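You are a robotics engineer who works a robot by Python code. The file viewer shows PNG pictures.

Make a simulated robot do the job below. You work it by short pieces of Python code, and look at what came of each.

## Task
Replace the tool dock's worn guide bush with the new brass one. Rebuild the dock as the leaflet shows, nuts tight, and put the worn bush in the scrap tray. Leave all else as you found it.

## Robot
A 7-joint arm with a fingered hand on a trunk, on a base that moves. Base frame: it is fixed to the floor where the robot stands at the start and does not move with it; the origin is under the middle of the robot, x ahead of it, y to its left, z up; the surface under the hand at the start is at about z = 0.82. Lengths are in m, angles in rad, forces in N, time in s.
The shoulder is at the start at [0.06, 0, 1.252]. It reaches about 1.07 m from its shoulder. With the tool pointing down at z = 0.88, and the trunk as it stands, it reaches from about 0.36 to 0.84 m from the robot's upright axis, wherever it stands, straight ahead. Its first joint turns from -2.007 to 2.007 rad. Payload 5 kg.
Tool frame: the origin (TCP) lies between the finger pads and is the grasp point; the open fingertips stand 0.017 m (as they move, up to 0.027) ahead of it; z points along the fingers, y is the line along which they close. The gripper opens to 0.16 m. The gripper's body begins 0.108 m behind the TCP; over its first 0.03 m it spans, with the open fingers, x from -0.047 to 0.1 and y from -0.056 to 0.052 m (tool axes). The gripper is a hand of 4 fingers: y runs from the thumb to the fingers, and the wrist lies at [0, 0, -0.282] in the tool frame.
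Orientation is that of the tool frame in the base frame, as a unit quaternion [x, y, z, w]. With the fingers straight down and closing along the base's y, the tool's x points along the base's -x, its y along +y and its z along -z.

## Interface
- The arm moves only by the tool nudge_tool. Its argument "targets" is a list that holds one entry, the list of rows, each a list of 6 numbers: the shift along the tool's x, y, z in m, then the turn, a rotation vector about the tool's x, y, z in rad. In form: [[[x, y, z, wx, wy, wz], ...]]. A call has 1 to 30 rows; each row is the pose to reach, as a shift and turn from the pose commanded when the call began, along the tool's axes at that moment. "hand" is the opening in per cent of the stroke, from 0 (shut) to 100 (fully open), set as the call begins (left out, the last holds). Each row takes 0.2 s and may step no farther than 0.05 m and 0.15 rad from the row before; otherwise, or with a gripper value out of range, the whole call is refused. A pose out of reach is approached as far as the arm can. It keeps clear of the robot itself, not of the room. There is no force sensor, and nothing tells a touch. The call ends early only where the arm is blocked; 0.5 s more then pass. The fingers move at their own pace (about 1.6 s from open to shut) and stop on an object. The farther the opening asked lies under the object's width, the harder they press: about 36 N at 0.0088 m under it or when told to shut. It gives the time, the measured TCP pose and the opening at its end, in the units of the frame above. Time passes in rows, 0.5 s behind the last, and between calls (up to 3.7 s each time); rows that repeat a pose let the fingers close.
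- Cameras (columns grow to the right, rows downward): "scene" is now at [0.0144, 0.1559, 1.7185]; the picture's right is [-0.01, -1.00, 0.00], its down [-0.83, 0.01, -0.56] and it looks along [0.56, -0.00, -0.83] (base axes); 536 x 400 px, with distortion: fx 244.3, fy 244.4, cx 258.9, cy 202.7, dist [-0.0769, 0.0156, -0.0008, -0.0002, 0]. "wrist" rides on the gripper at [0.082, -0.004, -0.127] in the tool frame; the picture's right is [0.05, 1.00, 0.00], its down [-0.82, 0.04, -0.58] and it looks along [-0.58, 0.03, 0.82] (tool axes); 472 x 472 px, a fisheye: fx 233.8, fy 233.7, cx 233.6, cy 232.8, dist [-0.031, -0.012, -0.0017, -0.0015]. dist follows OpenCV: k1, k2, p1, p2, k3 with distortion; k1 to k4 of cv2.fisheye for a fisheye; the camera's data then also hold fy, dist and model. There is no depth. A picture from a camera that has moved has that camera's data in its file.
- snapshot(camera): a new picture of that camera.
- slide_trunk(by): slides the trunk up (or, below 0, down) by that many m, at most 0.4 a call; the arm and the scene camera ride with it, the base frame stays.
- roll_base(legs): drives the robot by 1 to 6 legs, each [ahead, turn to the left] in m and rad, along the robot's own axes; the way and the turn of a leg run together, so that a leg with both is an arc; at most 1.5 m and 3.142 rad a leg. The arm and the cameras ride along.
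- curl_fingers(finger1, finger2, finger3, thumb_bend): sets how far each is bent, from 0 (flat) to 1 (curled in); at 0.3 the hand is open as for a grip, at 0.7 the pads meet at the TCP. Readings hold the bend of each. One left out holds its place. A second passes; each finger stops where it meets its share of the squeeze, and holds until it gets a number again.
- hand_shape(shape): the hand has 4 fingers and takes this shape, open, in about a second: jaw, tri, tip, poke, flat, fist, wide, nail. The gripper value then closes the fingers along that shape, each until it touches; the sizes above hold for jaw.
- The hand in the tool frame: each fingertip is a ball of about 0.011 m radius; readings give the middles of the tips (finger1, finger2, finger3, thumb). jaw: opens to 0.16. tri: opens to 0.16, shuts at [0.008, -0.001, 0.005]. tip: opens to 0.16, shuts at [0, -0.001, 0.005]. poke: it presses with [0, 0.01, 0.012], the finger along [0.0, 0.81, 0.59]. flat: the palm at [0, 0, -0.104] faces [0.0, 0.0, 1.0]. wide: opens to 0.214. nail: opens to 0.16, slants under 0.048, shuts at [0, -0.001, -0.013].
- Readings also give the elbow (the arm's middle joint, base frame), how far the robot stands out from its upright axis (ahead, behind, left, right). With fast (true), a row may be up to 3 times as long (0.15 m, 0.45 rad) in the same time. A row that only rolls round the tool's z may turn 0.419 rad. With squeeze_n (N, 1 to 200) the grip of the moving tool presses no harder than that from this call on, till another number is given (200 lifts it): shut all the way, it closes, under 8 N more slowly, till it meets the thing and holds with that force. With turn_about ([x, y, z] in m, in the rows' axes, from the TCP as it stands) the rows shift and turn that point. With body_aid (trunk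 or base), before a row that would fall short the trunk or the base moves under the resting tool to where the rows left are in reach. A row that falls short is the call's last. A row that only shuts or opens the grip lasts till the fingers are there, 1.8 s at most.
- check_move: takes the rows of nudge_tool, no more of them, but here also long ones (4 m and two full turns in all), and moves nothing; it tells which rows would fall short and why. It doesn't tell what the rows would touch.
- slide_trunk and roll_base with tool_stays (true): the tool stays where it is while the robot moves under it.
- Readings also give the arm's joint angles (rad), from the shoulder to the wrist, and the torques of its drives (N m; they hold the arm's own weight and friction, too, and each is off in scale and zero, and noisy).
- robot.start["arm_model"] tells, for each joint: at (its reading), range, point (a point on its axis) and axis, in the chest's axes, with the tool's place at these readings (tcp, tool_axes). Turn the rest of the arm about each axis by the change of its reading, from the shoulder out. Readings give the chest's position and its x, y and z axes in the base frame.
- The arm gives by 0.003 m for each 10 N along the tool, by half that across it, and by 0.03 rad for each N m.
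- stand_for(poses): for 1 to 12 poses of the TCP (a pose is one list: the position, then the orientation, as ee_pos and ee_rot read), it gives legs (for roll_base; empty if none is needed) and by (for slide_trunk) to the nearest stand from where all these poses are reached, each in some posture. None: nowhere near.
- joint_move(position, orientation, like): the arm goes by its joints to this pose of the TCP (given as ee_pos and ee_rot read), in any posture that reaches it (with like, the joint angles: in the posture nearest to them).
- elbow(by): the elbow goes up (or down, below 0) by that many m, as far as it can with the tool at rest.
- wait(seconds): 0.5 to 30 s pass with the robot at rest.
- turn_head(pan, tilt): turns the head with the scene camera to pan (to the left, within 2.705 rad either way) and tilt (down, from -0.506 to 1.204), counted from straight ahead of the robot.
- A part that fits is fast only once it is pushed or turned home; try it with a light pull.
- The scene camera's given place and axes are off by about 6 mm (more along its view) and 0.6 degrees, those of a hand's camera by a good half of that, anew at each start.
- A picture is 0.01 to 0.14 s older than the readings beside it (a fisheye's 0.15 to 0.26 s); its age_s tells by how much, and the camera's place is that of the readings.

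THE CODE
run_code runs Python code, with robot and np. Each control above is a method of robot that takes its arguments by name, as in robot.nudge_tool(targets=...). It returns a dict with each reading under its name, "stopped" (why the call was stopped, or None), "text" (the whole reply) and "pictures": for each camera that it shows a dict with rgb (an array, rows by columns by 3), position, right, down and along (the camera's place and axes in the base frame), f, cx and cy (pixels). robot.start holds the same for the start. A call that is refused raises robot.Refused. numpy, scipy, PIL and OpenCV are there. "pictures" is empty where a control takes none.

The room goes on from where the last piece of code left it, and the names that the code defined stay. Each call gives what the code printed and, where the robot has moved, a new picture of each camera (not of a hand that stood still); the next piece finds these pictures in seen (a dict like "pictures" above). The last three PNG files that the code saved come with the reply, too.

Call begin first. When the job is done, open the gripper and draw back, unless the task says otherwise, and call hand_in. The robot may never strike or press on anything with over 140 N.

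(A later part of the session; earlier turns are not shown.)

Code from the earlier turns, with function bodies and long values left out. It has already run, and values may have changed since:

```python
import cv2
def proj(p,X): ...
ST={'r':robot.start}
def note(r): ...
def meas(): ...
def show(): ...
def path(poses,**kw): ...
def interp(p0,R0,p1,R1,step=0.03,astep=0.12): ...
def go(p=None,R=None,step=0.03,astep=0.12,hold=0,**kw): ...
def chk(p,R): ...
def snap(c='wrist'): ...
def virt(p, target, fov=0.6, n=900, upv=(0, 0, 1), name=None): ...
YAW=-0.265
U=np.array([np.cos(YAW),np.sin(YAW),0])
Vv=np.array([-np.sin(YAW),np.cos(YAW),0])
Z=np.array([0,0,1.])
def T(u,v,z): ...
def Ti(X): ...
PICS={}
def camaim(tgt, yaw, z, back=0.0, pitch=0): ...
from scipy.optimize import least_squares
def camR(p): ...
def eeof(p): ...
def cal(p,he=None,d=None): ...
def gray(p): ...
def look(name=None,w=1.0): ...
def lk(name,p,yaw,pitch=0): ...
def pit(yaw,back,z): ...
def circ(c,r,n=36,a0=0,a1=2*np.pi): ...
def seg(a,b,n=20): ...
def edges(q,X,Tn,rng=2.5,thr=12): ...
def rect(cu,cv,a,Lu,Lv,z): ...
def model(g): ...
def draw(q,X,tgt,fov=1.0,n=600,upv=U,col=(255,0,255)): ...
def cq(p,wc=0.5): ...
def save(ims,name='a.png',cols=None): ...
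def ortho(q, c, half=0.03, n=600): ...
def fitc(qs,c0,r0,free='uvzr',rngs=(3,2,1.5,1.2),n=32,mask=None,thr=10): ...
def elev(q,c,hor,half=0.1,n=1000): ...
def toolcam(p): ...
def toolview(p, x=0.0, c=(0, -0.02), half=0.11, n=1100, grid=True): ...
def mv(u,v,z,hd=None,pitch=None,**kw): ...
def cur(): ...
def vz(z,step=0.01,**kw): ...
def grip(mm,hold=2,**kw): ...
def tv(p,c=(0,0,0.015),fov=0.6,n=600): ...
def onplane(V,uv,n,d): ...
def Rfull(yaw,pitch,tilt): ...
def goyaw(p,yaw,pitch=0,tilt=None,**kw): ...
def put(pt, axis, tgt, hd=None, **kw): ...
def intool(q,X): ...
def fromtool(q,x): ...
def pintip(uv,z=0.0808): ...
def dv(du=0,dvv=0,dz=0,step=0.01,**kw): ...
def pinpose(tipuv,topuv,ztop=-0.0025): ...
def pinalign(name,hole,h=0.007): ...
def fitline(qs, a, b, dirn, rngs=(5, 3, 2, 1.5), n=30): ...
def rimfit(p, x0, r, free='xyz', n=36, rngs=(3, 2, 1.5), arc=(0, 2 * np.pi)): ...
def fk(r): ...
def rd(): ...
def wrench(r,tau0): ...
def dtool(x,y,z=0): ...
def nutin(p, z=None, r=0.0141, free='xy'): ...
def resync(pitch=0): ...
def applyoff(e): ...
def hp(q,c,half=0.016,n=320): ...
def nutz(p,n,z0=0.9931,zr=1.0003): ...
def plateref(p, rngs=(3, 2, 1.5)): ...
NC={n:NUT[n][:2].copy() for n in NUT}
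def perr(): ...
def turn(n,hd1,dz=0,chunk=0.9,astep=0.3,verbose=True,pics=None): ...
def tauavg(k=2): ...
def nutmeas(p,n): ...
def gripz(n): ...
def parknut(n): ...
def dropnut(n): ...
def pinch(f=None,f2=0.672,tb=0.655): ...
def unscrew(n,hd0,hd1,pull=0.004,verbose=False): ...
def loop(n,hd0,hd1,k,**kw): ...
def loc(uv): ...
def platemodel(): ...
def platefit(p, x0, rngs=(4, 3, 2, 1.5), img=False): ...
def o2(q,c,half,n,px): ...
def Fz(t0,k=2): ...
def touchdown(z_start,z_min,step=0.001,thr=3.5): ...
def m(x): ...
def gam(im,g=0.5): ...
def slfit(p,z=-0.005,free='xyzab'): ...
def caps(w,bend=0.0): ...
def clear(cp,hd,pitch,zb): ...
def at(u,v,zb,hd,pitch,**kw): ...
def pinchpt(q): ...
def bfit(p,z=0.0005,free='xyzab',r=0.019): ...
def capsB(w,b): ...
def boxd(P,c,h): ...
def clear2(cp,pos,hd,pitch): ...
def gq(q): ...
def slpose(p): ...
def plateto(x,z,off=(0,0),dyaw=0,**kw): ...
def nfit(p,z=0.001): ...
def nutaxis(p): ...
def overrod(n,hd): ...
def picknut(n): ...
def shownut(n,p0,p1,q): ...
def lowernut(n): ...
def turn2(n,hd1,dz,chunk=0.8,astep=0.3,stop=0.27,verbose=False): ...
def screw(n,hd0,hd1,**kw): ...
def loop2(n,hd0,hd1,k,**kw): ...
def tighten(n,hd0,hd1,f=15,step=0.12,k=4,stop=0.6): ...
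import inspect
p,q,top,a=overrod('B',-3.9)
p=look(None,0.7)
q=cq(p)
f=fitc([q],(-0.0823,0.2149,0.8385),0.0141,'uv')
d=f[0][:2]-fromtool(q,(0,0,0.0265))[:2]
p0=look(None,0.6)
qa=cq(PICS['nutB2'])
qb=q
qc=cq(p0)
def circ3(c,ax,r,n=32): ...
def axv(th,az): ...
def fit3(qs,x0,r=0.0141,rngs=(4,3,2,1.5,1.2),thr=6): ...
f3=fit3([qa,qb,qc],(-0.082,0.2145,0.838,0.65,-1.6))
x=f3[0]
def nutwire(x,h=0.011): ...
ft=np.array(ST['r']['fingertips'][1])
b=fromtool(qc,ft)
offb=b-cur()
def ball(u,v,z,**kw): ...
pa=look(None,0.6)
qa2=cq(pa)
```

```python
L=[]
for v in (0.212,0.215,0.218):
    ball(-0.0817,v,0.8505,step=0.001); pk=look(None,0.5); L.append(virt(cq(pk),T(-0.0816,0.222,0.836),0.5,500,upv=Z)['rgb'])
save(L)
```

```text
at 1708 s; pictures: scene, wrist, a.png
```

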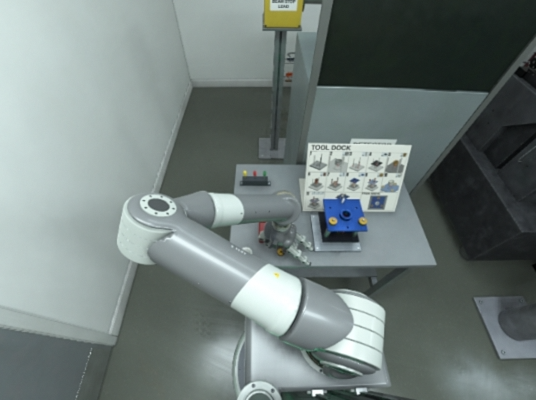

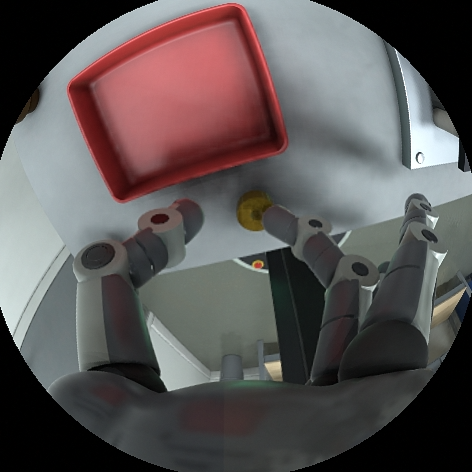

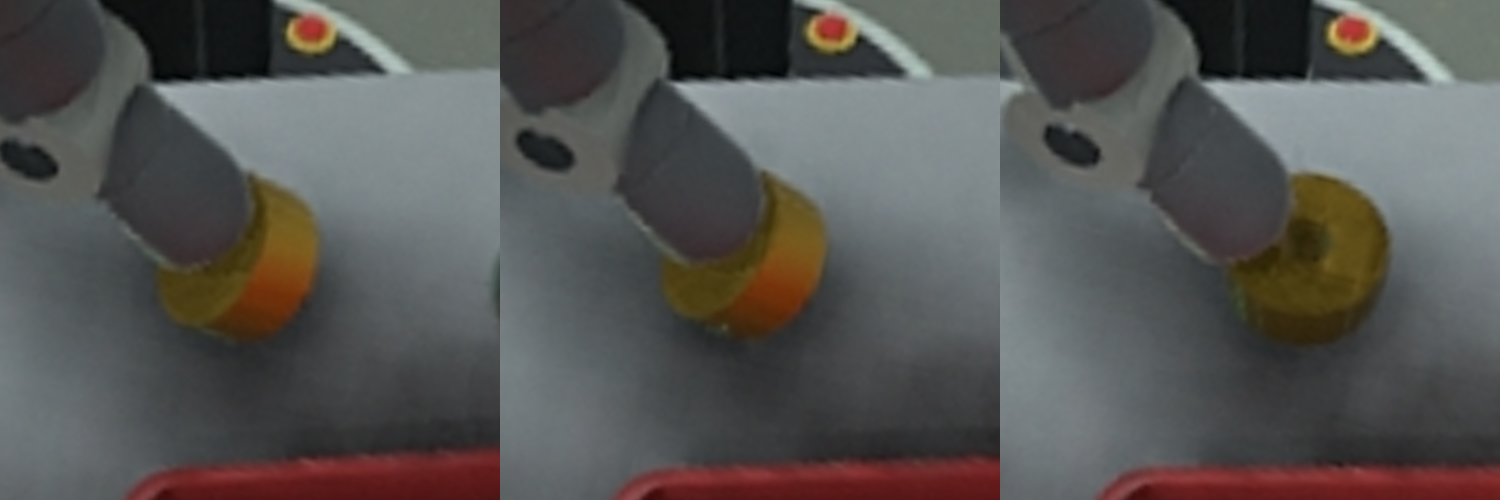

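```python
vz(0.865,0.006); mv(-0.0816,0.231,0.865); p=look(None,0.7); q=cq(p)
f=fitc([q],(-0.0816,0.231,0.8385),0.0141,'uv',rngs=(4,3,2,1.5),thr=6); d=f[0][:2]-fromtool(q,(0,-0.001,0.0265))[:2]; print(f,d, fit3([q],np.r_[f[0][:3],0.02,0],rngs=(2,1.5)))
assert np.abs(d).max()<0.005
dv(*d); vz(0.841,0.006); p0=look(None,0.6); print(nfit(p0,0.002), fromtool(cq(p0),(0,0,0)))
save([draw(q,circ(T(*f[0][:3]),0.0141,24)[0],T(*f[0][:3]),0.5,600,upv=Z),tv(p0,(0,0,0.01),0.7,600)['rgb']]); rd()
```

```text
(array([-0.0817,  0.2317,  0.8385,  0.0141]), 0.17, 32) [-0.0011 -0.0003] (array([-0.0822,  0.2318,  0.8377, -0.0234, -0.5974]), 0.12, 32)
(array([-0.0007, -0.0002,  0.0038,  0.0074, -0.0024,  0.0141]), 0.14, 35) [-0.0824  0.2312  0.8409]
  t 1712.0 w 0.0386 bend [0.02, 0.61, 0.01, 0.6] tips [[0.03, 0.1235, -0.0153], [0.0002, 0.0293, 0.006], [-0.0299, 0.1253, -0.0153], [0.0003, -0.0323, 0.0043]] tau [-0.79, -17.65, -10.42, 0.8, -0.04, 0.12, 0.09]
at 1712 s; pictures: scene, wrist, a.png
```

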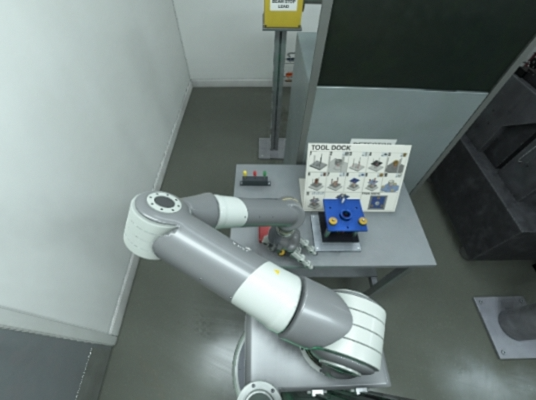

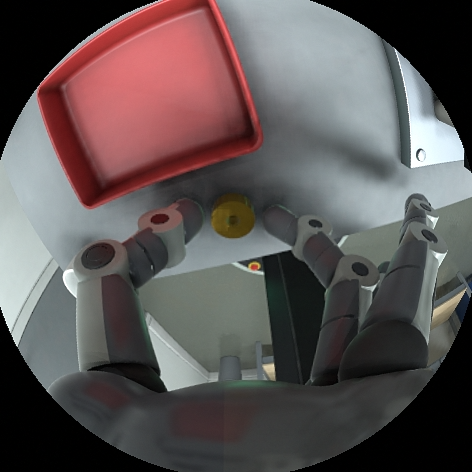

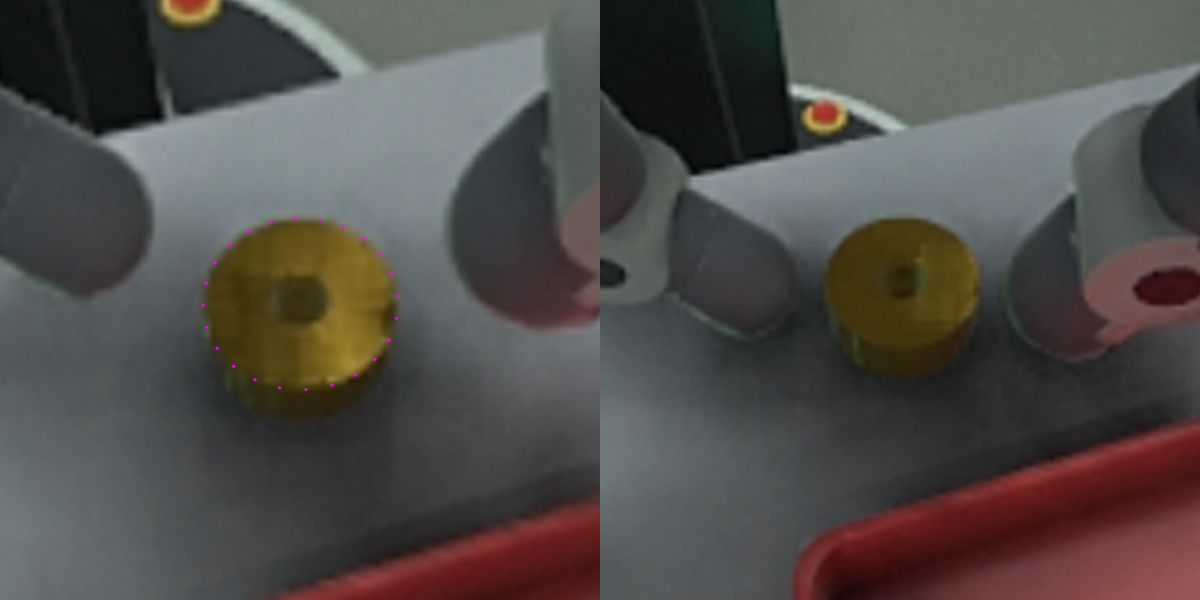

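```python
vz(0.8386,0.003); grip(0,2,squeeze_n=8); print('w',ST['r']['width']); note(robot.curl_fingers(finger1=0,finger3=0)); pk=look(None,0); print(nfit(pk)); rd()
dv(dz=0.003,step=0.003); L=[pk]
for i in range(4):
    pk=look(None,2.5); print(nfit(pk)); rd(); L.append(pk)
save([tv(k,(0,0,0.005),0.45,380)['rgb'] for k in L])
```

```text
w 0.0247
(array([-0.0018,  0.0007,  0.0024,  0.008 , -0.0263,  0.0141]), 0.16, 31)
  t 1715.3 w 0.1229 bend [0.14, 0.64, 0.11, 0.64] tips [[0.0304, 0.1111, -0.0047], [-0.0002, 0.0229, 0.0058], [-0.0305, 0.1138, -0.0074], [-0.0003, -0.0241, 0.0038]] tau [-0.38, -17.57, -10.16, 0.74, -0.03, 0.03, 0.06]
(array([-0.0021,  0.0008,  0.0029,  0.0107, -0.0398,  0.0141]), 0.16, 30)
  t 1718.3 w 0.1247 bend [0.13, 0.64, 0.11, 0.64] tips [[0.0304, 0.1116, -0.0045], [-0.0002, 0.0229, 0.0058], [-0.0296, 0.115, -0.0066], [-0.0003, -0.0241, 0.0038]] tau [-1.02, -17.98, -10.89, 0.63, 0.03, 0.04, 0.06]
(array([-0.0021,  0.0007,  0.0029,  0.0061, -0.032 ,  0.0141]), 0.15, 30)
  t 1720.8 w 0.1247 bend [0.13, 0.64, 0.11, 0.64] tips [[0.0304, 0.1116, -0.0045], [-0.0002, 0.0229, 0.0058], [-0.0296, 0.115, -0.0066], [-0.0003, -0.0241, 0.0038]] tau [-0.38, -18.09, -10.75, 0.57, -0.12, 0.19, 0.09]
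(array([-0.0022,  0.0008,  0.003 ,  0.0088, -0.0385,  0.0141]), 0.16, 30)
  t 1723.3 w 0.1247 bend [0.13, 0.64, 0.11, 0.64] tips [[0.0304, 0.1116, -0.0045], [-0.0002, 0.0229, 0.0058], [-0.0296, 0.115, -0.0066], [-0.0003, -0.0241, 0.0038]] tau [0.04, -18.16, -10.39, 1.25, -0.14, 0.02, 0.04]
(array([-0.0018,  0.0008,  0.0024,  0.0095, -0.0248,  0.0141]), 0.14, 30)
  t 1725.8 w 0.1247 bend [0.13, 0.64, 0.11, 0.64] tips [[0.0304, 0.1116, -0.0045], [-0.0002, 0.0229, 0.0058], [-0.0296, 0.115, -0.0066], [-0.0003, -0.0241, 0.0038]] tau [-0.06, -17.74, -11.11, 1.1, 0.0, 0.07, 0.01]
at 1726 s; pictures: scene, wrist, a.png
```

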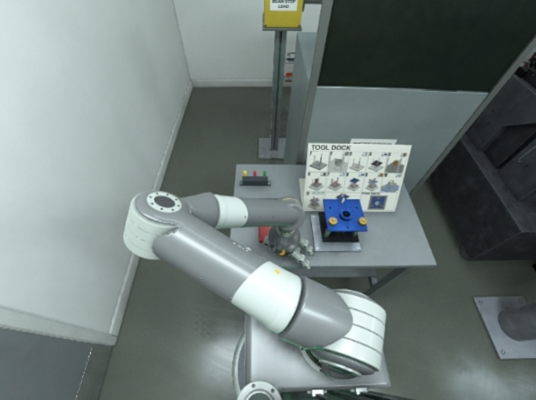

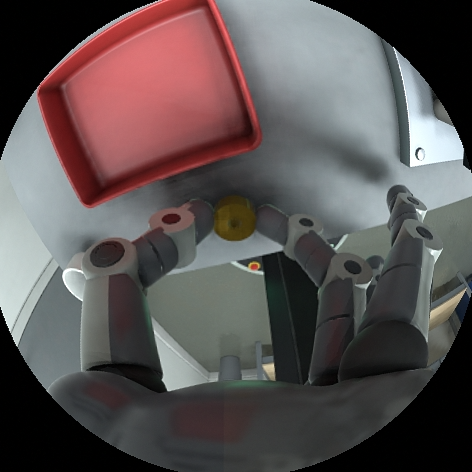

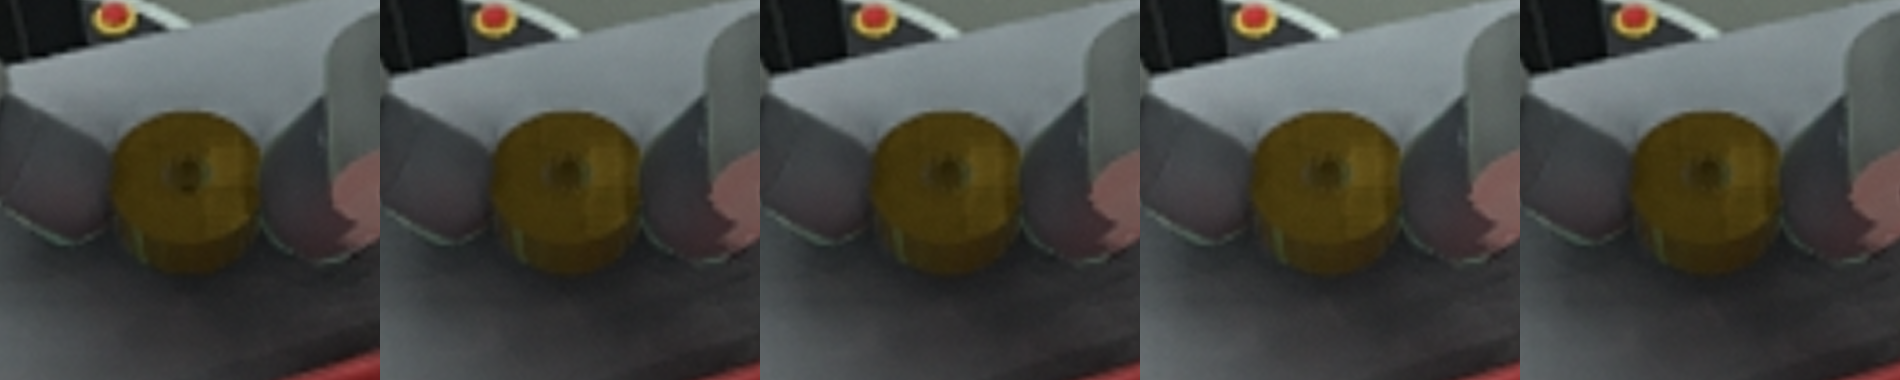

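```python
def held(lo=0.019):
    r=ST['r']; w=r['fingertips'][1][1]-r['fingertips'][3][1]-0.0224; print('gap %.4f'%w); assert w>lo; return w
vz(0.87,0.005); held(); mv(-0.04,0.17,0.90,step=0.01); held(); vz(1.04,0.012); held()
mv(*NC['B'],1.04,step=0.012); held(); p=look(None,0.7); print(nfit(p)); top,a=nutaxis(p); print(top,a); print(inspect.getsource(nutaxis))
save([tv(p,(0,0,0.02),0.7,600)['rgb']]); rd()
```

```text
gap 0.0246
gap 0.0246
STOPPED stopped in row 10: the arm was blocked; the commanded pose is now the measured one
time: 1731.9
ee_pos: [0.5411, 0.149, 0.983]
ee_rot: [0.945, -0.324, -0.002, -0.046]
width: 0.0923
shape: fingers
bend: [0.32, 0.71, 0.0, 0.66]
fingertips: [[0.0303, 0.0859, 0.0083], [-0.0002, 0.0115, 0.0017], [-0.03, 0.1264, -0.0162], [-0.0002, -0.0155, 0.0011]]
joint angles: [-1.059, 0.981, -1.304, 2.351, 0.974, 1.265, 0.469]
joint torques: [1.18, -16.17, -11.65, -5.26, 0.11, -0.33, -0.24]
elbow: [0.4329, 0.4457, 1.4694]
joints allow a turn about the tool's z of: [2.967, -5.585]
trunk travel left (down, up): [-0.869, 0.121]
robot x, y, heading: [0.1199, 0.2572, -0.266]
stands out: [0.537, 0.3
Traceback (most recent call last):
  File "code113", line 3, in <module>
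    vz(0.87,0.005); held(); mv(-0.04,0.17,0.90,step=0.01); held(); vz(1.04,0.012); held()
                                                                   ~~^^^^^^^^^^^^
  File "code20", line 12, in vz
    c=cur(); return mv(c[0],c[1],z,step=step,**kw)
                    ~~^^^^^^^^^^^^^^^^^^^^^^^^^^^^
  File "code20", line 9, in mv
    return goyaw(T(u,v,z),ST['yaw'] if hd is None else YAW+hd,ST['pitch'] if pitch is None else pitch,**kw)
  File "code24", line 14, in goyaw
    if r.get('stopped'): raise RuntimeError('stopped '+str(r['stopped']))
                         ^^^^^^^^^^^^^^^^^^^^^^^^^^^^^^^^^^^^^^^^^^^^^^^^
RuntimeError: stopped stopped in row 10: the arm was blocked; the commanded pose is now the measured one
at 1732 s; pictures: scene, wrist
```

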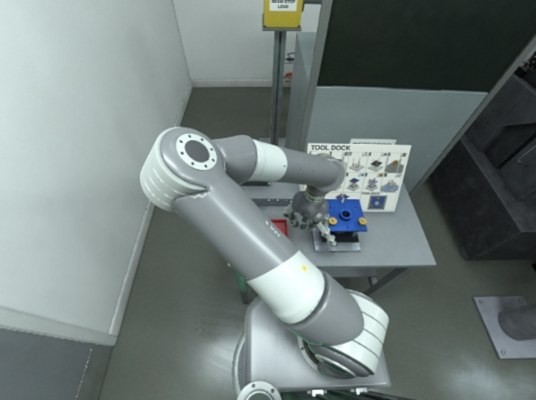

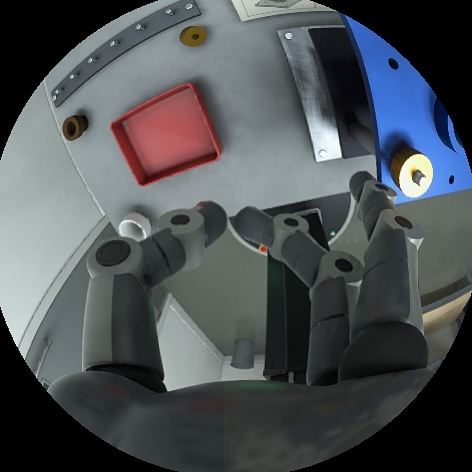

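```python
print(ST['r']['text'][-900:])
s=seen['wrist']; save([tv(s,(0.12,0,0.1),1.2,700)['rgb']])
```

```text
time: 1731.9
ee_pos: [0.5411, 0.149, 0.983]
ee_rot: [0.945, -0.324, -0.002, -0.046]
width: 0.0923
shape: fingers
bend: [0.32, 0.71, 0.0, 0.66]
fingertips: [[0.0303, 0.0859, 0.0083], [-0.0002, 0.0115, 0.0017], [-0.03, 0.1264, -0.0162], [-0.0002, -0.0155, 0.0011]]
joint angles: [-1.059, 0.981, -1.304, 2.351, 0.974, 1.265, 0.469]
joint torques: [1.18, -16.17, -11.65, -5.26, 0.11, -0.33, -0.24]
elbow: [0.4329, 0.4457, 1.4694]
joints allow a turn about the tool's z of: [2.967, -5.585]
trunk travel left (down, up): [-0.869, 0.121]
robot x, y, heading: [0.1199, 0.2572, -0.266]
stands out: [0.537, 0.302, 0.352, 0.345]
chest position: [0.1207, 0.2554, 1.2617]
chest axes: [[0.9653, -0.261, 0.0003], [0.261, 0.9653, -0.0003], [-0.0002, 0.0004, 1.0]]
head pan, tilt: [-0.009, 0.977]
stopped in row 10: the arm was blocked; the commanded pose is now the measured one
at 1732 s; pictures: a.png
```

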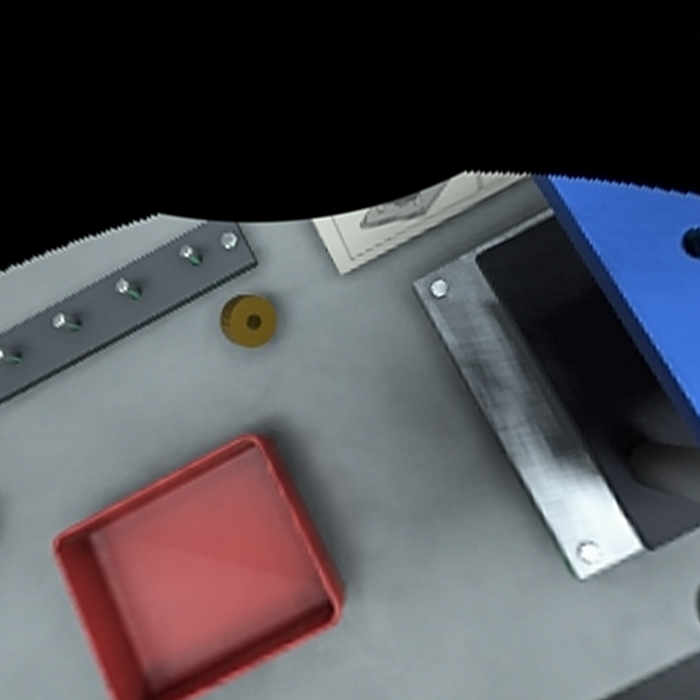

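```python
resync(); print(cur(),ST['yaw']-YAW,ST['tilt'])
dv(dv=0.06,step=0.01) if 'dv' in dv.__code__.co_varnames else dv(0,0.06,0,step=0.01)
grip(38,3); c=cur(); mv(c[0],c[1],1.0,tilt=[0,0,0]); print(ST['r']['bend'])
E=[]
for k in range(10):
    dv(0.003*(-1)**k,0.002*(-1)**(k//2),0.002*(-1)**(k//3),hold=2) if False else mv(*(cur()+[0.003*(-1)**k,0.002*(-1)**(k//2),0.002*(-1)**(k//3)]),hold=2)
    pm,Rm=meas(); E.append(np.r_[pm-ST['p'],(Rm*ST['R'].inv()).as_rotvec()])
E=np.array(E); print(np.round(E.mean(0),4),np.round(E.std(0),4))
```

```text
[-0.0458  0.173   0.983 ] -3.5357455375109454 [ 0.0858 -0.0336  0.0014]
[0.01, 0.61, 0.01, 0.6]
[ 0.0004 -0.0007 -0.0024 -0.02    0.0034  0.0097] [0.0006 0.0009 0.0005 0.0003 0.0009 0.0008]
at 1743 s; pictures: scene, wrist
```

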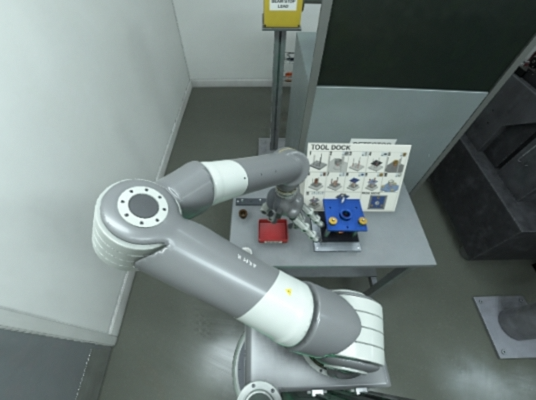

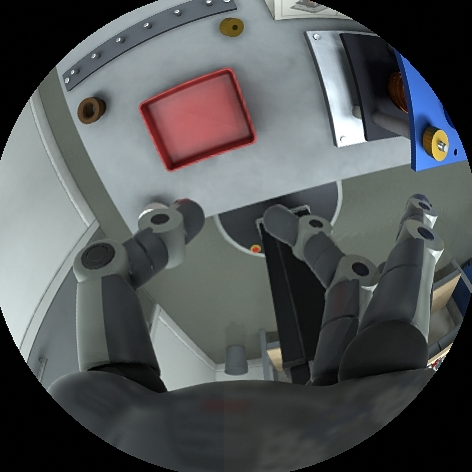

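```python
applyoff(E.mean(0)); mv(*cur(),tilt=[0,0,0])
E=[]
for k in range(8):
    mv(*(cur()+[0.003*(-1)**k,0.002*(-1)**(k//2),0.002*(-1)**(k//4)]),hold=2)
    pm,Rm=meas(); E.append(np.r_[pm-ST['p'],(Rm*ST['R'].inv()).as_rotvec()])
E=np.array(E); print(np.round(E.mean(0),4),np.round(E.std(0),4))
p=look('rec0',0.3)
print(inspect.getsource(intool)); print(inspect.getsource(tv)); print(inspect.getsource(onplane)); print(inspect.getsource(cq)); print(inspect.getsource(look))
```

```text
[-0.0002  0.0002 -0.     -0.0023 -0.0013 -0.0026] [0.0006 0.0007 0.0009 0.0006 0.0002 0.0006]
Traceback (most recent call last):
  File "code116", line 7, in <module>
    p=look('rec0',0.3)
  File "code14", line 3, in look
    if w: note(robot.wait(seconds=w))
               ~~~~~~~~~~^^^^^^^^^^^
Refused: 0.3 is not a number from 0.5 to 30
at 1749 s; pictures: scene, wrist
```

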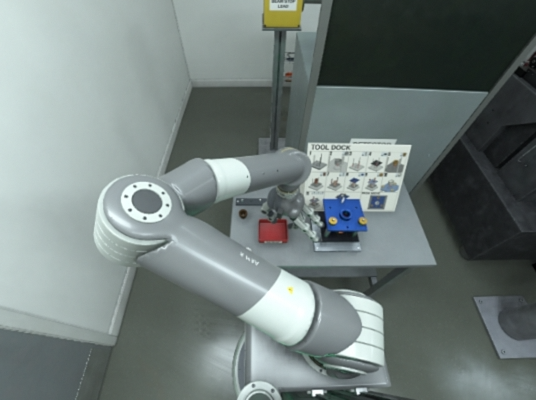

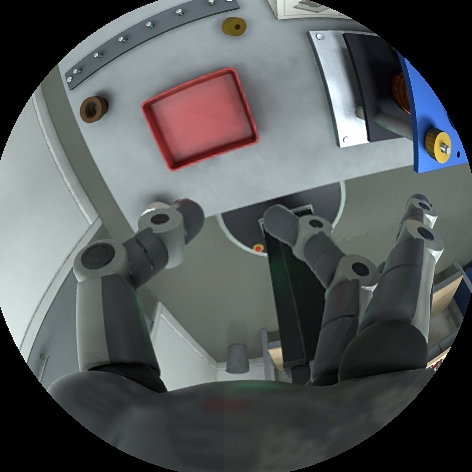

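```python
p=look('rec0',0.5)
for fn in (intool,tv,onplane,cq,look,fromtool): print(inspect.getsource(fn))
pt=intool(p)
for nm,uv,xx in (('th dist',(160,218),0.011),('th mid',(100,256),0.012),('f2 dist',(317,223),0.011),('f2 mid',(360,269),0.012),('f1 dist',(421,203),0.041),('f1 mid',(427,234),0.042)):
    print(nm,np.round(onplane(pt,uv,(1,0,0),xx),4))
q=cq(p); print(Ti(onplane(q,(233,27),Z,0.836)))
```

```text
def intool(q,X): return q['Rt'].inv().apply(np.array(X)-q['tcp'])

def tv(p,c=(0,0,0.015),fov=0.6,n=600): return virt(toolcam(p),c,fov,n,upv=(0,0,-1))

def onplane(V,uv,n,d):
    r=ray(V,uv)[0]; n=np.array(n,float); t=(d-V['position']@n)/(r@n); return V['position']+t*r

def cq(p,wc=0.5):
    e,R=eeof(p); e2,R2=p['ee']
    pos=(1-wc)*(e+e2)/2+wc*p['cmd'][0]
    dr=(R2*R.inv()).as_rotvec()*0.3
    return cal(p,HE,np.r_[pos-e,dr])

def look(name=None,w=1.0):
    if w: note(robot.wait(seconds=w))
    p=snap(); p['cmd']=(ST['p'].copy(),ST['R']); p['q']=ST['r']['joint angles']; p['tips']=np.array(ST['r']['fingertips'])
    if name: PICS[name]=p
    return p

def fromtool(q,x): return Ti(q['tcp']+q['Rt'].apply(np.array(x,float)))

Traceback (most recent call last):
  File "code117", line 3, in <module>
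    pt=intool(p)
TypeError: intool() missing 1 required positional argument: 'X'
at 1750 s; pictures: scene, wrist
```

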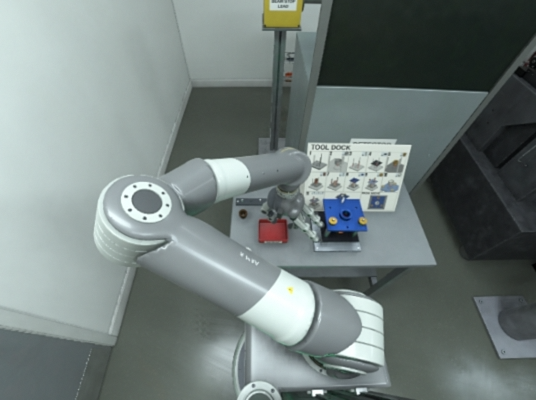

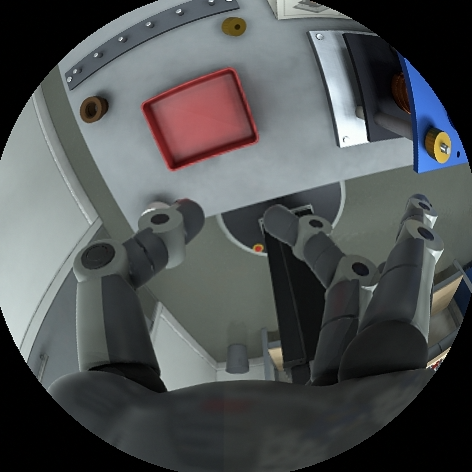

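```python
pt=toolcam(p)
for nm,uv,xx in (('th dist',(160,218),0.011),('th mid',(100,256),0.012),('f2 dist',(317,223),0.011),('f2 mid',(360,269),0.012),('f1 dist',(421,203),0.041),('f1 mid',(427,234),0.042)):
    print(nm,np.round(onplane(pt,uv,(1,0,0),xx),4))
q=cq(p); print(Ti(onplane(q,(233,27),Z,0.836)))
def omap(q,u,v,z,half=0.2,n=800,st=0.05):
    im=ortho(q,T(u,v,z),half,n).copy(); k=n/2/half
    for g in np.arange(-1,1,st):
        x_=int(round(n/2-(g-v)*k)); y_=int(round(n/2-(g-u)*k))
        cv2.line(im,(x_,0),(x_,n),(255,255,0),1); cv2.line(im,(0,y_),(n,y_),(255,255,0),1)
        cv2.putText(im,'v%.2f'%g,(x_+2,n-8),0,0.45,(255,0,255),1); cv2.putText(im,'u%.2f'%g,(2,y_-3),0,0.45,(255,0,255),1)
    return im
save([omap(q,0.05,0.22,0.826)])
```

```text
th dist [ 0.011  -0.0417 -0.0152]
th mid [ 0.012  -0.0632 -0.0514]
f2 dist [ 0.011   0.049  -0.0128]
f2 mid [ 0.012   0.0601 -0.0532]
f1 dist [ 0.041   0.1095 -0.0299]
f1 mid [ 0.042   0.0805 -0.0649]
[0.1133 0.1818 0.836 ]
at 1750 s; pictures: a.png
```

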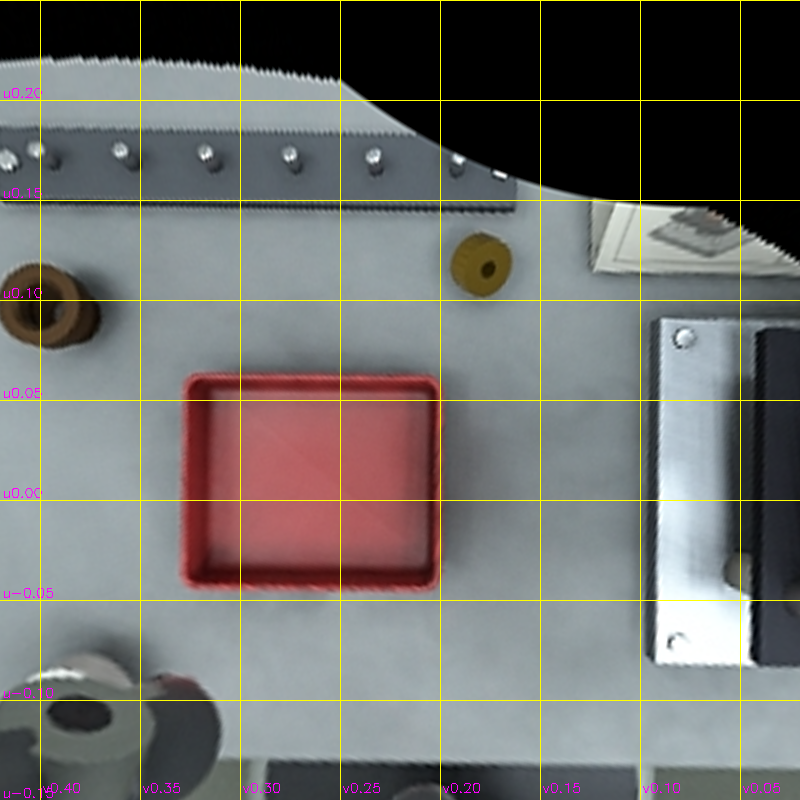

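```python
def sbox(P,lo,hi):
    lo=np.array(lo);hi=np.array(hi); d=np.maximum(lo-P,P-hi); return np.linalg.norm(np.maximum(d,0),axis=1)+np.minimum(d.max(1),0)
def scyl(P,c,r,z0,z1):
    d=np.c_[np.hypot(P[:,0]-c[0],P[:,1]-c[1])-r,np.maximum(z0-P[:,2],P[:,2]-z1)]; return np.linalg.norm(np.maximum(d,0),axis=1)+np.minimum(d.max(1),0)
def sleaf(P):
    s=np.array([0.543,1]);s/=np.linalg.norm(s); a=(P[:,0]-0.116)*s[0]+(P[:,2]-0.822)*s[1]; b=(P[:,0]-0.116)*s[1]-(P[:,2]-0.822)*s[0]
    return sbox(np.c_[a,P[:,1],b],(0,-0.29,0),(0.31,0.13,0.08))
OB={'table':lambda P:sbox(P,(-0.149,-0.4,0.78),(0.41,0.435,0.8205)),
 'tray':lambda P:np.min([sbox(P,(-0.042,0.199,0.82),(-0.038,0.321,0.85)),sbox(P,(0.057,0.199,0.82),(0.061,0.321,0.85)),sbox(P,(-0.042,0.199,0.82),(0.061,0.203,0.85)),sbox(P,(-0.042,0.317,0.82),(0.061,0.321,0.85))],0),
 'dockbase':lambda P:sbox(P,(-0.082,-0.095,0.82),(0.092,0.095,0.833)),
 'dock':lambda P:sbox(P,(-0.07,-0.08,0.82),(0.085,0.08,0.9753)),
 'boss':lambda P:scyl(P,(-0.004,0),0.023,0.97,0.9913),
 'nutFL':lambda P:np.minimum(scyl(P,NC['FL'],0.0141,0.97,0.9931),scyl(P,NC['FL'],0.004,0.97,1.001)),
 'nutFR':lambda P:np.minimum(scyl(P,NC['FR'],0.0141,0.97,0.9931),scyl(P,NC['FR'],0.004,0.97,1.001)),
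 'rodB':lambda P:scyl(P,NC['B'],0.004,0.97,1.001),
 'leaflet':sleaf,
 'rail':lambda P:sbox(P,(0.145,0.161,0.82),(0.187,0.43,0.829)),
 'pegs':lambda P:np.min([scyl(P,(0.167,0.19+0.0405*k),0.004,0.82,0.85) for k in range(6)],0),
 'pinblock':lambda P:sbox(P,(0.255,0.26,0.82),(0.30,0.41,0.861)),
 'pinY':lambda P:scyl(P,(0.2789,0.3784),0.008,0.82,0.908),'pinR':lambda P:scyl(P,(0.2781,0.3335),0.008,0.82,0.908),'pinG':lambda P:scyl(P,(0.2773,0.2885),0.008,0.82,0.908),
 'funnel':lambda P:scyl(P,(-0.0942,0.3706),0.0245,0.82,0.858),
 'worn':lambda P:scyl(P,(0.095,0.3853),0.019,0.82,0.851)}
def handpts(op=0.038,droop=True):
    S=[]
    def ch(nm,pts,rs):
        for a,b,r0,r1 in zip(pts[:-1],pts[1:],rs[:-1],rs[1:]):
            for t in np.linspace(0,1,6): S.append((nm,np.array(a)*(1-t)+np.array(b)*t,r0*(1-t)+r1*t))
    g=(op-0.038)/2
    ch('f2',[(0,0.029+g,0.0065),(0,0.049+g*0.8,-0.013),(0,0.061+g*0.4,-0.053),(0,0.04,-0.11)],[0.011,0.0145,0.016,0.016])
    ch('th',[(0,-0.031-g,0.004),(0,-0.044-g*0.8,-0.015),(0,-0.064-g*0.4,-0.051),(0,-0.04,-0.11)],[0.011,0.0145,0.016,0.016])
    for xx,nm in ((0.03,'f1'),(-0.03,'f3')):
        ch(nm,[(xx,0.126,-0.016),(xx,0.108,-0.032),(xx,0.08,-0.065),(xx,0.04,-0.11)],[0.011,0.0145,0.016,0.016])
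        if droop: ch(nm,[(xx,0.105,-0.001),(xx,0.098,-0.026),(xx,0.075,-0.062)],[0.011,0.0145,0.016])
    for xx in np.linspace(-0.035,0.09,6):
        for yy in np.linspace(-0.044,0.04,4):
            for zz in (-0.12,-0.15): S.append(('body',np.array([xx,yy,zz]),0.014))
    for zz in (-0.18,-0.22,-0.26,-0.30): S.append(('wrist',np.array([0,0,zz]),0.06))
    return [s[0] for s in S],np.array([s[1] for s in S]),np.array([s[2] for s in S])
def clr(u,v,z,hd,tilt=(0,0,0),op=0.038,droop=True,k=3,skip=(),pitch=0):
    nm,P,r=handpts(op,droop); X=T(u,v,z)+Rfull(YAW+hd,pitch,np.array(tilt,float)).apply(P); X=X-T(0,0,0); X=np.c_[X@U,X@Vv,X[:,2]]
    o=[]
    for n_,f_ in OB.items():
        if n_ in skip: continue
        d=f_(X)-r; i=d.argmin(); o.append((round(float(d[i]*1000),1),n_,nm[i]))
    return sorted(o)[:k]
def clrpath(a,b,n=12,**kw):
    best={}
    for t in np.linspace(0,1,n):
        for d,o,h in clr(*(np.array(a)*(1-t)+np.array(b)*t),k=30,**kw):
            if o not in best or d<best[o][0]: best[o]=(d,o,h,round(float(t),2))
    return sorted(best.values())[:3]
def smv(u,v,z,hd=None,lim=8,ck={},**kw):
    h0=ST['yaw']-YAW; hd=h0 if hd is None else hd
    c=clrpath(np.r_[cur(),h0],(u,v,z,hd),n=25,**ck); print('  clear',c)
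    assert c[0][0]>lim,'too near'
    return mv(u,v,z,hd,**kw)
print(clrpath((-0.04,0.17,0.90,-3.5),(-0.04,0.17,1.04,-3.5)))
for hd in np.arange(-5.25,0.6,0.25): print(round(hd,2),clr(0.113,0.19,0.90,hd),clr(0.113,0.19,0.8385,hd,skip=('table',)))
```

```text
[(-34.7, 'dock', 'f1', 0.0), (-12.3, 'nutFL', 'f1', 0.27), (32.6, 'boss', 'f1', 0.45)]
-5.25 [(15.5, 'leaflet', 'th'), (35.9, 'dock', 'body'), (40.2, 'tray', 'f2')] [(-4.5, 'tray', 'f2'), (-3.3, 'rail', 'th'), (8.2, 'dock', 'body')]
-5.0 [(27.1, 'leaflet', 'th'), (37.8, 'dock', 'body'), (38.8, 'tray', 'f2')] [(-9.3, 'tray', 'f2'), (-5.0, 'rail', 'th'), (-0.9, 'pegs', 'th')]
-4.75 [(35.6, 'dock', 'body'), (38.8, 'pegs', 'th'), (38.8, 'tray', 'f2')] [(-7.4, 'pegs', 'th'), (-6.6, 'tray', 'f2'), (-5.4, 'rail', 'th')]
-4.5 [(28.6, 'leaflet', 'body'), (33.4, 'dock', 'body'), (39.4, 'pegs', 'th')] [(-11.2, 'tray', 'f3'), (-5.2, 'rail', 'th'), (-3.5, 'pegs', 'th')]
-4.25 [(13.2, 'leaflet', 'body'), (15.9, 'dock', 'f1'), (41.7, 'pegs', 'th')] [(-14.9, 'leaflet', 'body'), (-4.0, 'rail', 'th'), (6.2, 'pegs', 'th')]
-4.0 [(-6.1, 'dock', 'f1'), (12.2, 'leaflet', 'body'), (45.4, 'pegs', 'th')] [(-8.1, 'leaflet', 'body'), (-6.1, 'dock', 'f1'), (-3.5, 'dockbase', 'f1')]
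-3.75 [(-21.5, 'dock', 'f1'), (18.5, 'leaflet', 'body'), (47.0, 'pegs', 'th')] [(-21.5, 'dock', 'f1'), (-5.1, 'leaflet', 'body'), (-4.5, 'dockbase', 'f1')]
-3.5 [(-8.5, 'dock', 'f3'), (17.8, 'leaflet', 'body'), (50.4, 'pegs', 'th')] [(-8.5, 'dock', 'f3'), (-8.0, 'leaflet', 'body'), (-1.3, 'dockbase', 'f3')]
-3.25 [(-23.0, 'dock', 'f3'), (10.6, 'leaflet', 'body'), (55.2, 'pegs', 'th')] [(-23.0, 'dock', 'f3'), (-16.2, 'leaflet', 'f1'), (-4.5, 'dockbase', 'f3')]
-3.0 [(-9.8, 'leaflet', 'f1'), (-1.3, 'dock', 'f3'), (55.2, 'tray', 'th')] [(-39.1, 'leaflet', 'f1'), (-2.1, 'dockbase', 'f3'), (-1.3, 'dock', 'f3')]
-2.75 [(-30.3, 'leaflet', 'f1'), (22.5, 'dock', 'f3'), (50.1, 'tray', 'th')] [(-49.4, 'leaflet', 'f1'), (9.0, 'rail', 'f2'), (20.5, 'tray', 'th')]
-2.5 [(-34.0, 'leaflet', 'f1'), (42.3, 'dock', 'f3'), (45.9, 'tray', 'th')] [(-38.0, 'leaflet', 'f3'), (2.2, 'rail', 'f2'), (10.8, 'tray', 'th')]
-2.25 [(-33.1, 'leaflet', 'f3'), (42.8, 'tray', 'th'), (43.2, 'pegs', 'f2')] [(-48.9, 'leaflet', 'f3'), (-2.3, 'rail', 'f2'), (3.3, 'tray', 'th')]
-2.0 [(-30.7, 'leaflet', 'f3'), (39.8, 'pegs', 'f2'), (40.8, 'tray', 'th')] [(-29.1, 'leaflet', 'f3'), (-4.6, 'rail', 'f2'), (-2.0, 'tray', 'th')]
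-1.75 [(-3.3, 'leaflet', 'f3'), (37.7, 'pegs', 'f2'), (39.9, 'tray', 'th')] [(-7.9, 'pegs', 'f2'), (-6.4, 'rail', 'f2'), (-5.0, 'tray', 'th')]
-1.5 [(19.4, 'leaflet', 'f3'), (37.4, 'pegs', 'f2'), (40.8, 'tray', 'th')] [(-11.8, 'pegs', 'f2'), (-6.7, 'rail', 'f2'), (0.5, 'tray', 'th')]
-1.25 [(38.7, 'leaflet', 'f3'), (38.7, 'pegs', 'f2'), (43.6, 'tray', 'th')] [(-5.6, 'rail', 'f2'), (-1.2, 'pegs', 'f2'), (10.8, 'tray', 'th')]
-1.0 [(41.6, 'pegs', 'f2'), (47.7, 'tray', 'th'), (51.3, 'pinG', 'f3')] [(-3.6, 'rail', 'f2'), (-1.5, 'pegs', 'f1'), (21.7, 'tray', 'th')]
-0.75 [(41.6, 'pegs', 'f1'), (44.1, 'pinG', 'f3'), (47.2, 'dock', 'th')] [(-1.2, 'pegs', 'f1'), (-0.5, 'rail', 'f1'), (23.2, 'pinblock', 'f3')]
-0.5 [(37.8, 'dock', 'th'), (43.4, 'pegs', 'f3'), (49.6, 'leaflet', 'th')] [(-0.2, 'rail', 'f3'), (5.2, 'pegs', 'f3'), (26.9, 'leaflet', 'th')]
-0.25 [(33.5, 'dock', 'th'), (40.9, 'pegs', 'f3'), (42.8, 'leaflet', 'th')] [(-6.2, 'pegs', 'f3'), (-0.5, 'rail', 'f3'), (17.8, 'leaflet', 'th')]
0.0 [(35.1, 'leaflet', 'th'), (37.9, 'dock', 'th'), (44.5, 'tray', 'f1')] [(-0.3, 'rail', 'f3'), (9.3, 'leaflet', 'th'), (9.4, 'tray', 'f1')]
0.25 [(26.8, 'leaflet', 'th'), (40.0, 'tray', 'f1'), (49.0, 'dock', 'th')] [(-13.0, 'tray', 'f1'), (1.3, 'leaflet', 'th'), (14.0, 'rail', 'th')]
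0.5 [(20.0, 'leaflet', 'th'), (38.9, 'dock', 'body'), (44.0, 'tray', 'f1')] [(-7.2, 'leaflet', 'th'), (6.1, 'tray', 'f1'), (6.7, 'rail', 'th')]
at 1750 s; pictures: none, as the robot has not moved
```

```python
smv(0.02,0.27,1.04); smv(0.02,0.27,1.04,-1.2,astep=0.3); smv(0.113,0.20,1.0,-1.2); smv(0.113,0.19,0.90,-1.2,step=0.02); pA=look('nA',0.7)
smv(0.113,0.19,0.90,-0.1,astep=0.2); pB=look('nB',0.7); qA,qB=cq(pA),cq(pB)
save([virt(k,T(0.114,0.18,0.836),0.5,600,upv=Z)['rgb'] for k in (qA,qB)])
```

```text
clear [(40.0, 'dock', 'f1', 0.0), (43.1, 'nutFL', 'f1', 0.0), (93.6, 'boss', 'f1', 0.0)]
  clear [(89.9, 'dock', 'f1', 0.08), (90.0, 'nutFL', 'f3', 0.17), (111.0, 'leaflet', 'f3', 0.67)]
  clear [(63.0, 'leaflet', 'f3', 1.0), (96.9, 'dock', 'th', 1.0), (106.9, 'pinG', 'f1', 1.0)]
  clear [(39.1, 'pegs', 'f2', 1.0), (41.9, 'leaflet', 'f3', 1.0), (44.3, 'tray', 'th', 1.0)]
  clear [(33.5, 'dock', 'th', 0.88), (38.4, 'leaflet', 'th', 1.0), (39.1, 'pegs', 'f2', 0.0)]
at 1759 s; pictures: scene, wrist, a.png
```

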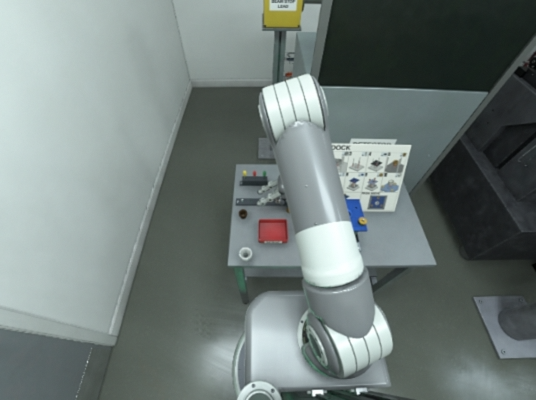

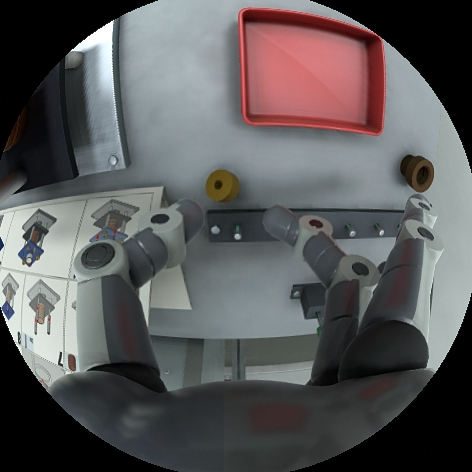

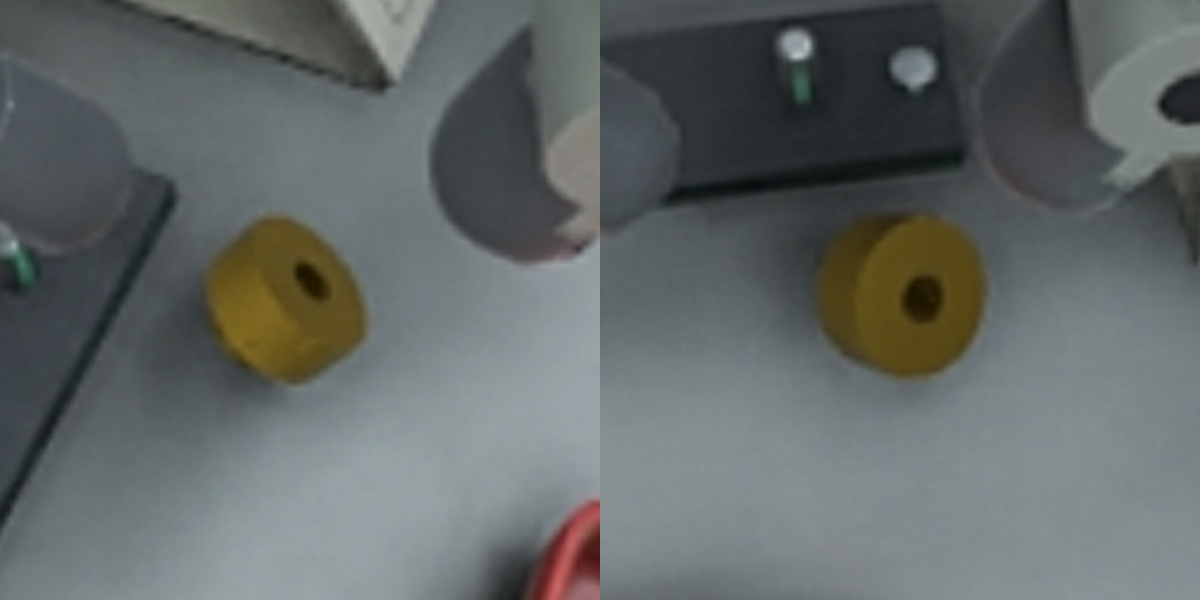

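```python
Va=virt(qA,T(0.114,0.18,0.836),0.5,600,upv=Z); Vb=virt(qB,T(0.114,0.18,0.836),0.5,600,upv=Z)
ca=Ti(onplane(Va,(312,282),Z,0.8384)); cb=Ti(onplane(Vb,(322,298),Z,0.8384)); print(ca,cb)
best=None
for az in (-1.8,-2.1,-2.4,-2.7):
    f3=fit3([qA,qB],np.r_[(ca+cb)/2,0.833,az],rngs=(3,2,1.5,1.2),thr=4); print(f3)
    if best is None or f3[1]<best[1]: best=f3
x=best[0]
save([draw(k,nutwire(x),T(*x[:3]),0.3,500,upv=Z) for k in (qA,qB)])
dirv=np.array([np.cos(x[4]),np.sin(x[4])]); piv=x[:2]-0.0081*dirv; fin=piv-0.0077*dirv; print('pivot',piv,'final',fin)
for hd in (-1.2,-1.0,-0.8,-0.6,-0.4,-0.2,0,0.2):
    R=Rfull(YAW+hd,0,np.zeros(3)); tb=R.apply([0,-0.0312,0.0036]); tb=np.array([tb@U,tb@Vv,tb[2]])
    print(hd,[clr(*(np.r_[piv+X*dirv,0.850]-tb),hd,droop=False,k=2) for X in (0.02,0.005)],'pick',clr(*fin,0.8386,hd,skip=('table',),k=3))
```

```text
[0.1129 0.177  0.8384] [0.1127 0.1764 0.8384]
(array([ 0.1133,  0.1762,  0.8368,  0.8332, -2.4022]), 0.14, 60)
(array([ 0.1133,  0.1762,  0.8368,  0.8331, -2.4022]), 0.14, 60)
(array([ 0.1133,  0.1762,  0.8368,  0.8331, -2.4022]), 0.14, 60)
(array([ 0.1133,  0.1762,  0.8368,  0.8332, -2.4022]), 0.14, 60)
pivot [0.1193 0.1817] final [0.125  0.1869]
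-1.2 [[(-10.7, 'pegs', 'f2'), (7.1, 'rail', 'f2')], [(-3.8, 'pegs', 'f2'), (-1.6, 'pinblock', 'f1')]] pick [(-7.9, 'rail', 'f2'), (-4.8, 'pegs', 'f2'), (12.4, 'pinblock', 'f1')]
-1.0 [[(-0.2, 'pegs', 'f2'), (7.1, 'rail', 'f2')], [(1.0, 'pegs', 'f2'), (7.1, 'rail', 'f2')]] pick [(-7.9, 'rail', 'f2'), (-1.2, 'pegs', 'f2'), (20.3, 'pinblock', 'f3')]
-0.8 [[(1.3, 'pegs', 'f2'), (7.1, 'rail', 'f2')], [(-7.3, 'pegs', 'f2'), (-0.7, 'pinblock', 'f3')]] pick [(-7.9, 'rail', 'f2'), (-6.6, 'pegs', 'f2'), (8.9, 'pinblock', 'f3')]
-0.6 [[(6.2, 'pegs', 'f2'), (8.2, 'rail', 'f2')], [(-1.7, 'pegs', 'f2'), (7.1, 'rail', 'f2')]] pick [(-6.2, 'rail', 'f2'), (-6.1, 'pegs', 'f1'), (20.6, 'leaflet', 'th')]
-0.4 [[(13.9, 'rail', 'f2'), (15.6, 'table', 'f2')], [(8.1, 'rail', 'f2'), (11.1, 'pegs', 'f2')]] pick [(-1.7, 'rail', 'f2'), (4.5, 'pegs', 'f2'), (13.1, 'leaflet', 'th')]
-0.2 [[(8.6, 'pegs', 'f3'), (15.6, 'table', 'f2')], [(12.8, 'pegs', 'f3'), (14.1, 'rail', 'f2')]] pick [(-4.4, 'pegs', 'f3'), (-0.4, 'rail', 'f3'), (5.7, 'leaflet', 'th')]
0 [[(13.2, 'tray', 'f1'), (15.6, 'table', 'f2')], [(15.6, 'table', 'f2'), (19.2, 'pegs', 'f3')]] pick [(-1.7, 'pegs', 'f3'), (-1.0, 'leaflet', 'th'), (-0.4, 'rail', 'f3')]
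0.2 [[(8.6, 'tray', 'f1'), (15.6, 'table', 'f2')], [(9.3, 'tray', 'f1'), (15.6, 'table', 'f2')]] pick [(-7.4, 'leaflet', 'th'), (-0.4, 'tray', 'f1'), (4.6, 'rail', 'th')]
at 1759 s; pictures: a.png
```

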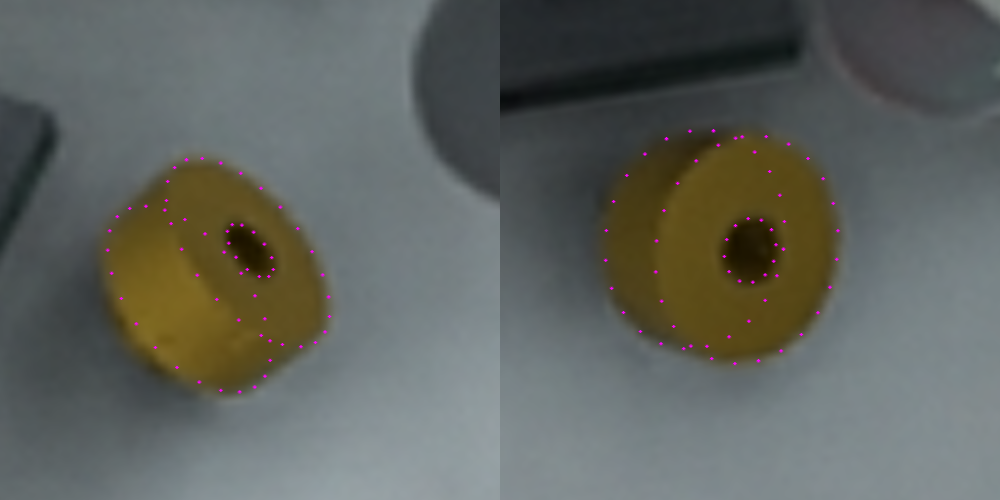

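```python
OB['pegs']=lambda P:np.min([scyl(P,(0.167,0.19+0.0405*k),0.004,0.82,0.846) for k in range(6)],0)
smv(0.113,0.19,0.90,-0.05); ft=np.array(ST['r']['fingertips'][3]); Rr=ST['R'].apply(ft); offb=np.array([Rr@U,Rr@Vv,Rr[2]]); print(ft,offb)
zb=x[2]+0.012; s0=np.r_[x[:2]+0.012*dirv,zb]; tg=s0-offb
smv(tg[0],tg[1],0.88,ck=dict(droop=False),step=0.015); smv(*tg,ck=dict(droop=False),step=0.008); pa=look(None,0.7); qa2=cq(pa); b=fromtool(qa2,ft); f3=fit3([qa2],x,rngs=(2,1.5),thr=4); print('ball',b,s0,f3)
save([draw(qa2,np.vstack([nutwire(x),[T(*b)]]),T(*x[:3]),0.5,600,upv=Z)])
```

```text
clear [(35.1, 'dock', 'th', 0.0), (36.7, 'leaflet', 'th', 1.0), (46.8, 'tray', 'f1', 1.0)]
[ 0.0002 -0.0302  0.0035] [-0.0017 -0.0302 -0.0035]
  clear [(36.3, 'dock', 'th', 0.0), (36.7, 'leaflet', 'th', 0.0), (40.0, 'tray', 'f1', 1.0)]
  clear [(14.3, 'table', 'f2', 1.0), (17.6, 'tray', 'f1', 1.0), (21.0, 'pegs', 'f3', 1.0)]
ball [0.1047 0.168  0.8487] [0.1044 0.1681 0.8488] (array([ 0.1132,  0.1758,  0.8377,  0.7726, -2.5711]), 0.2, 24)
at 1762 s; pictures: scene, wrist, a.png
```

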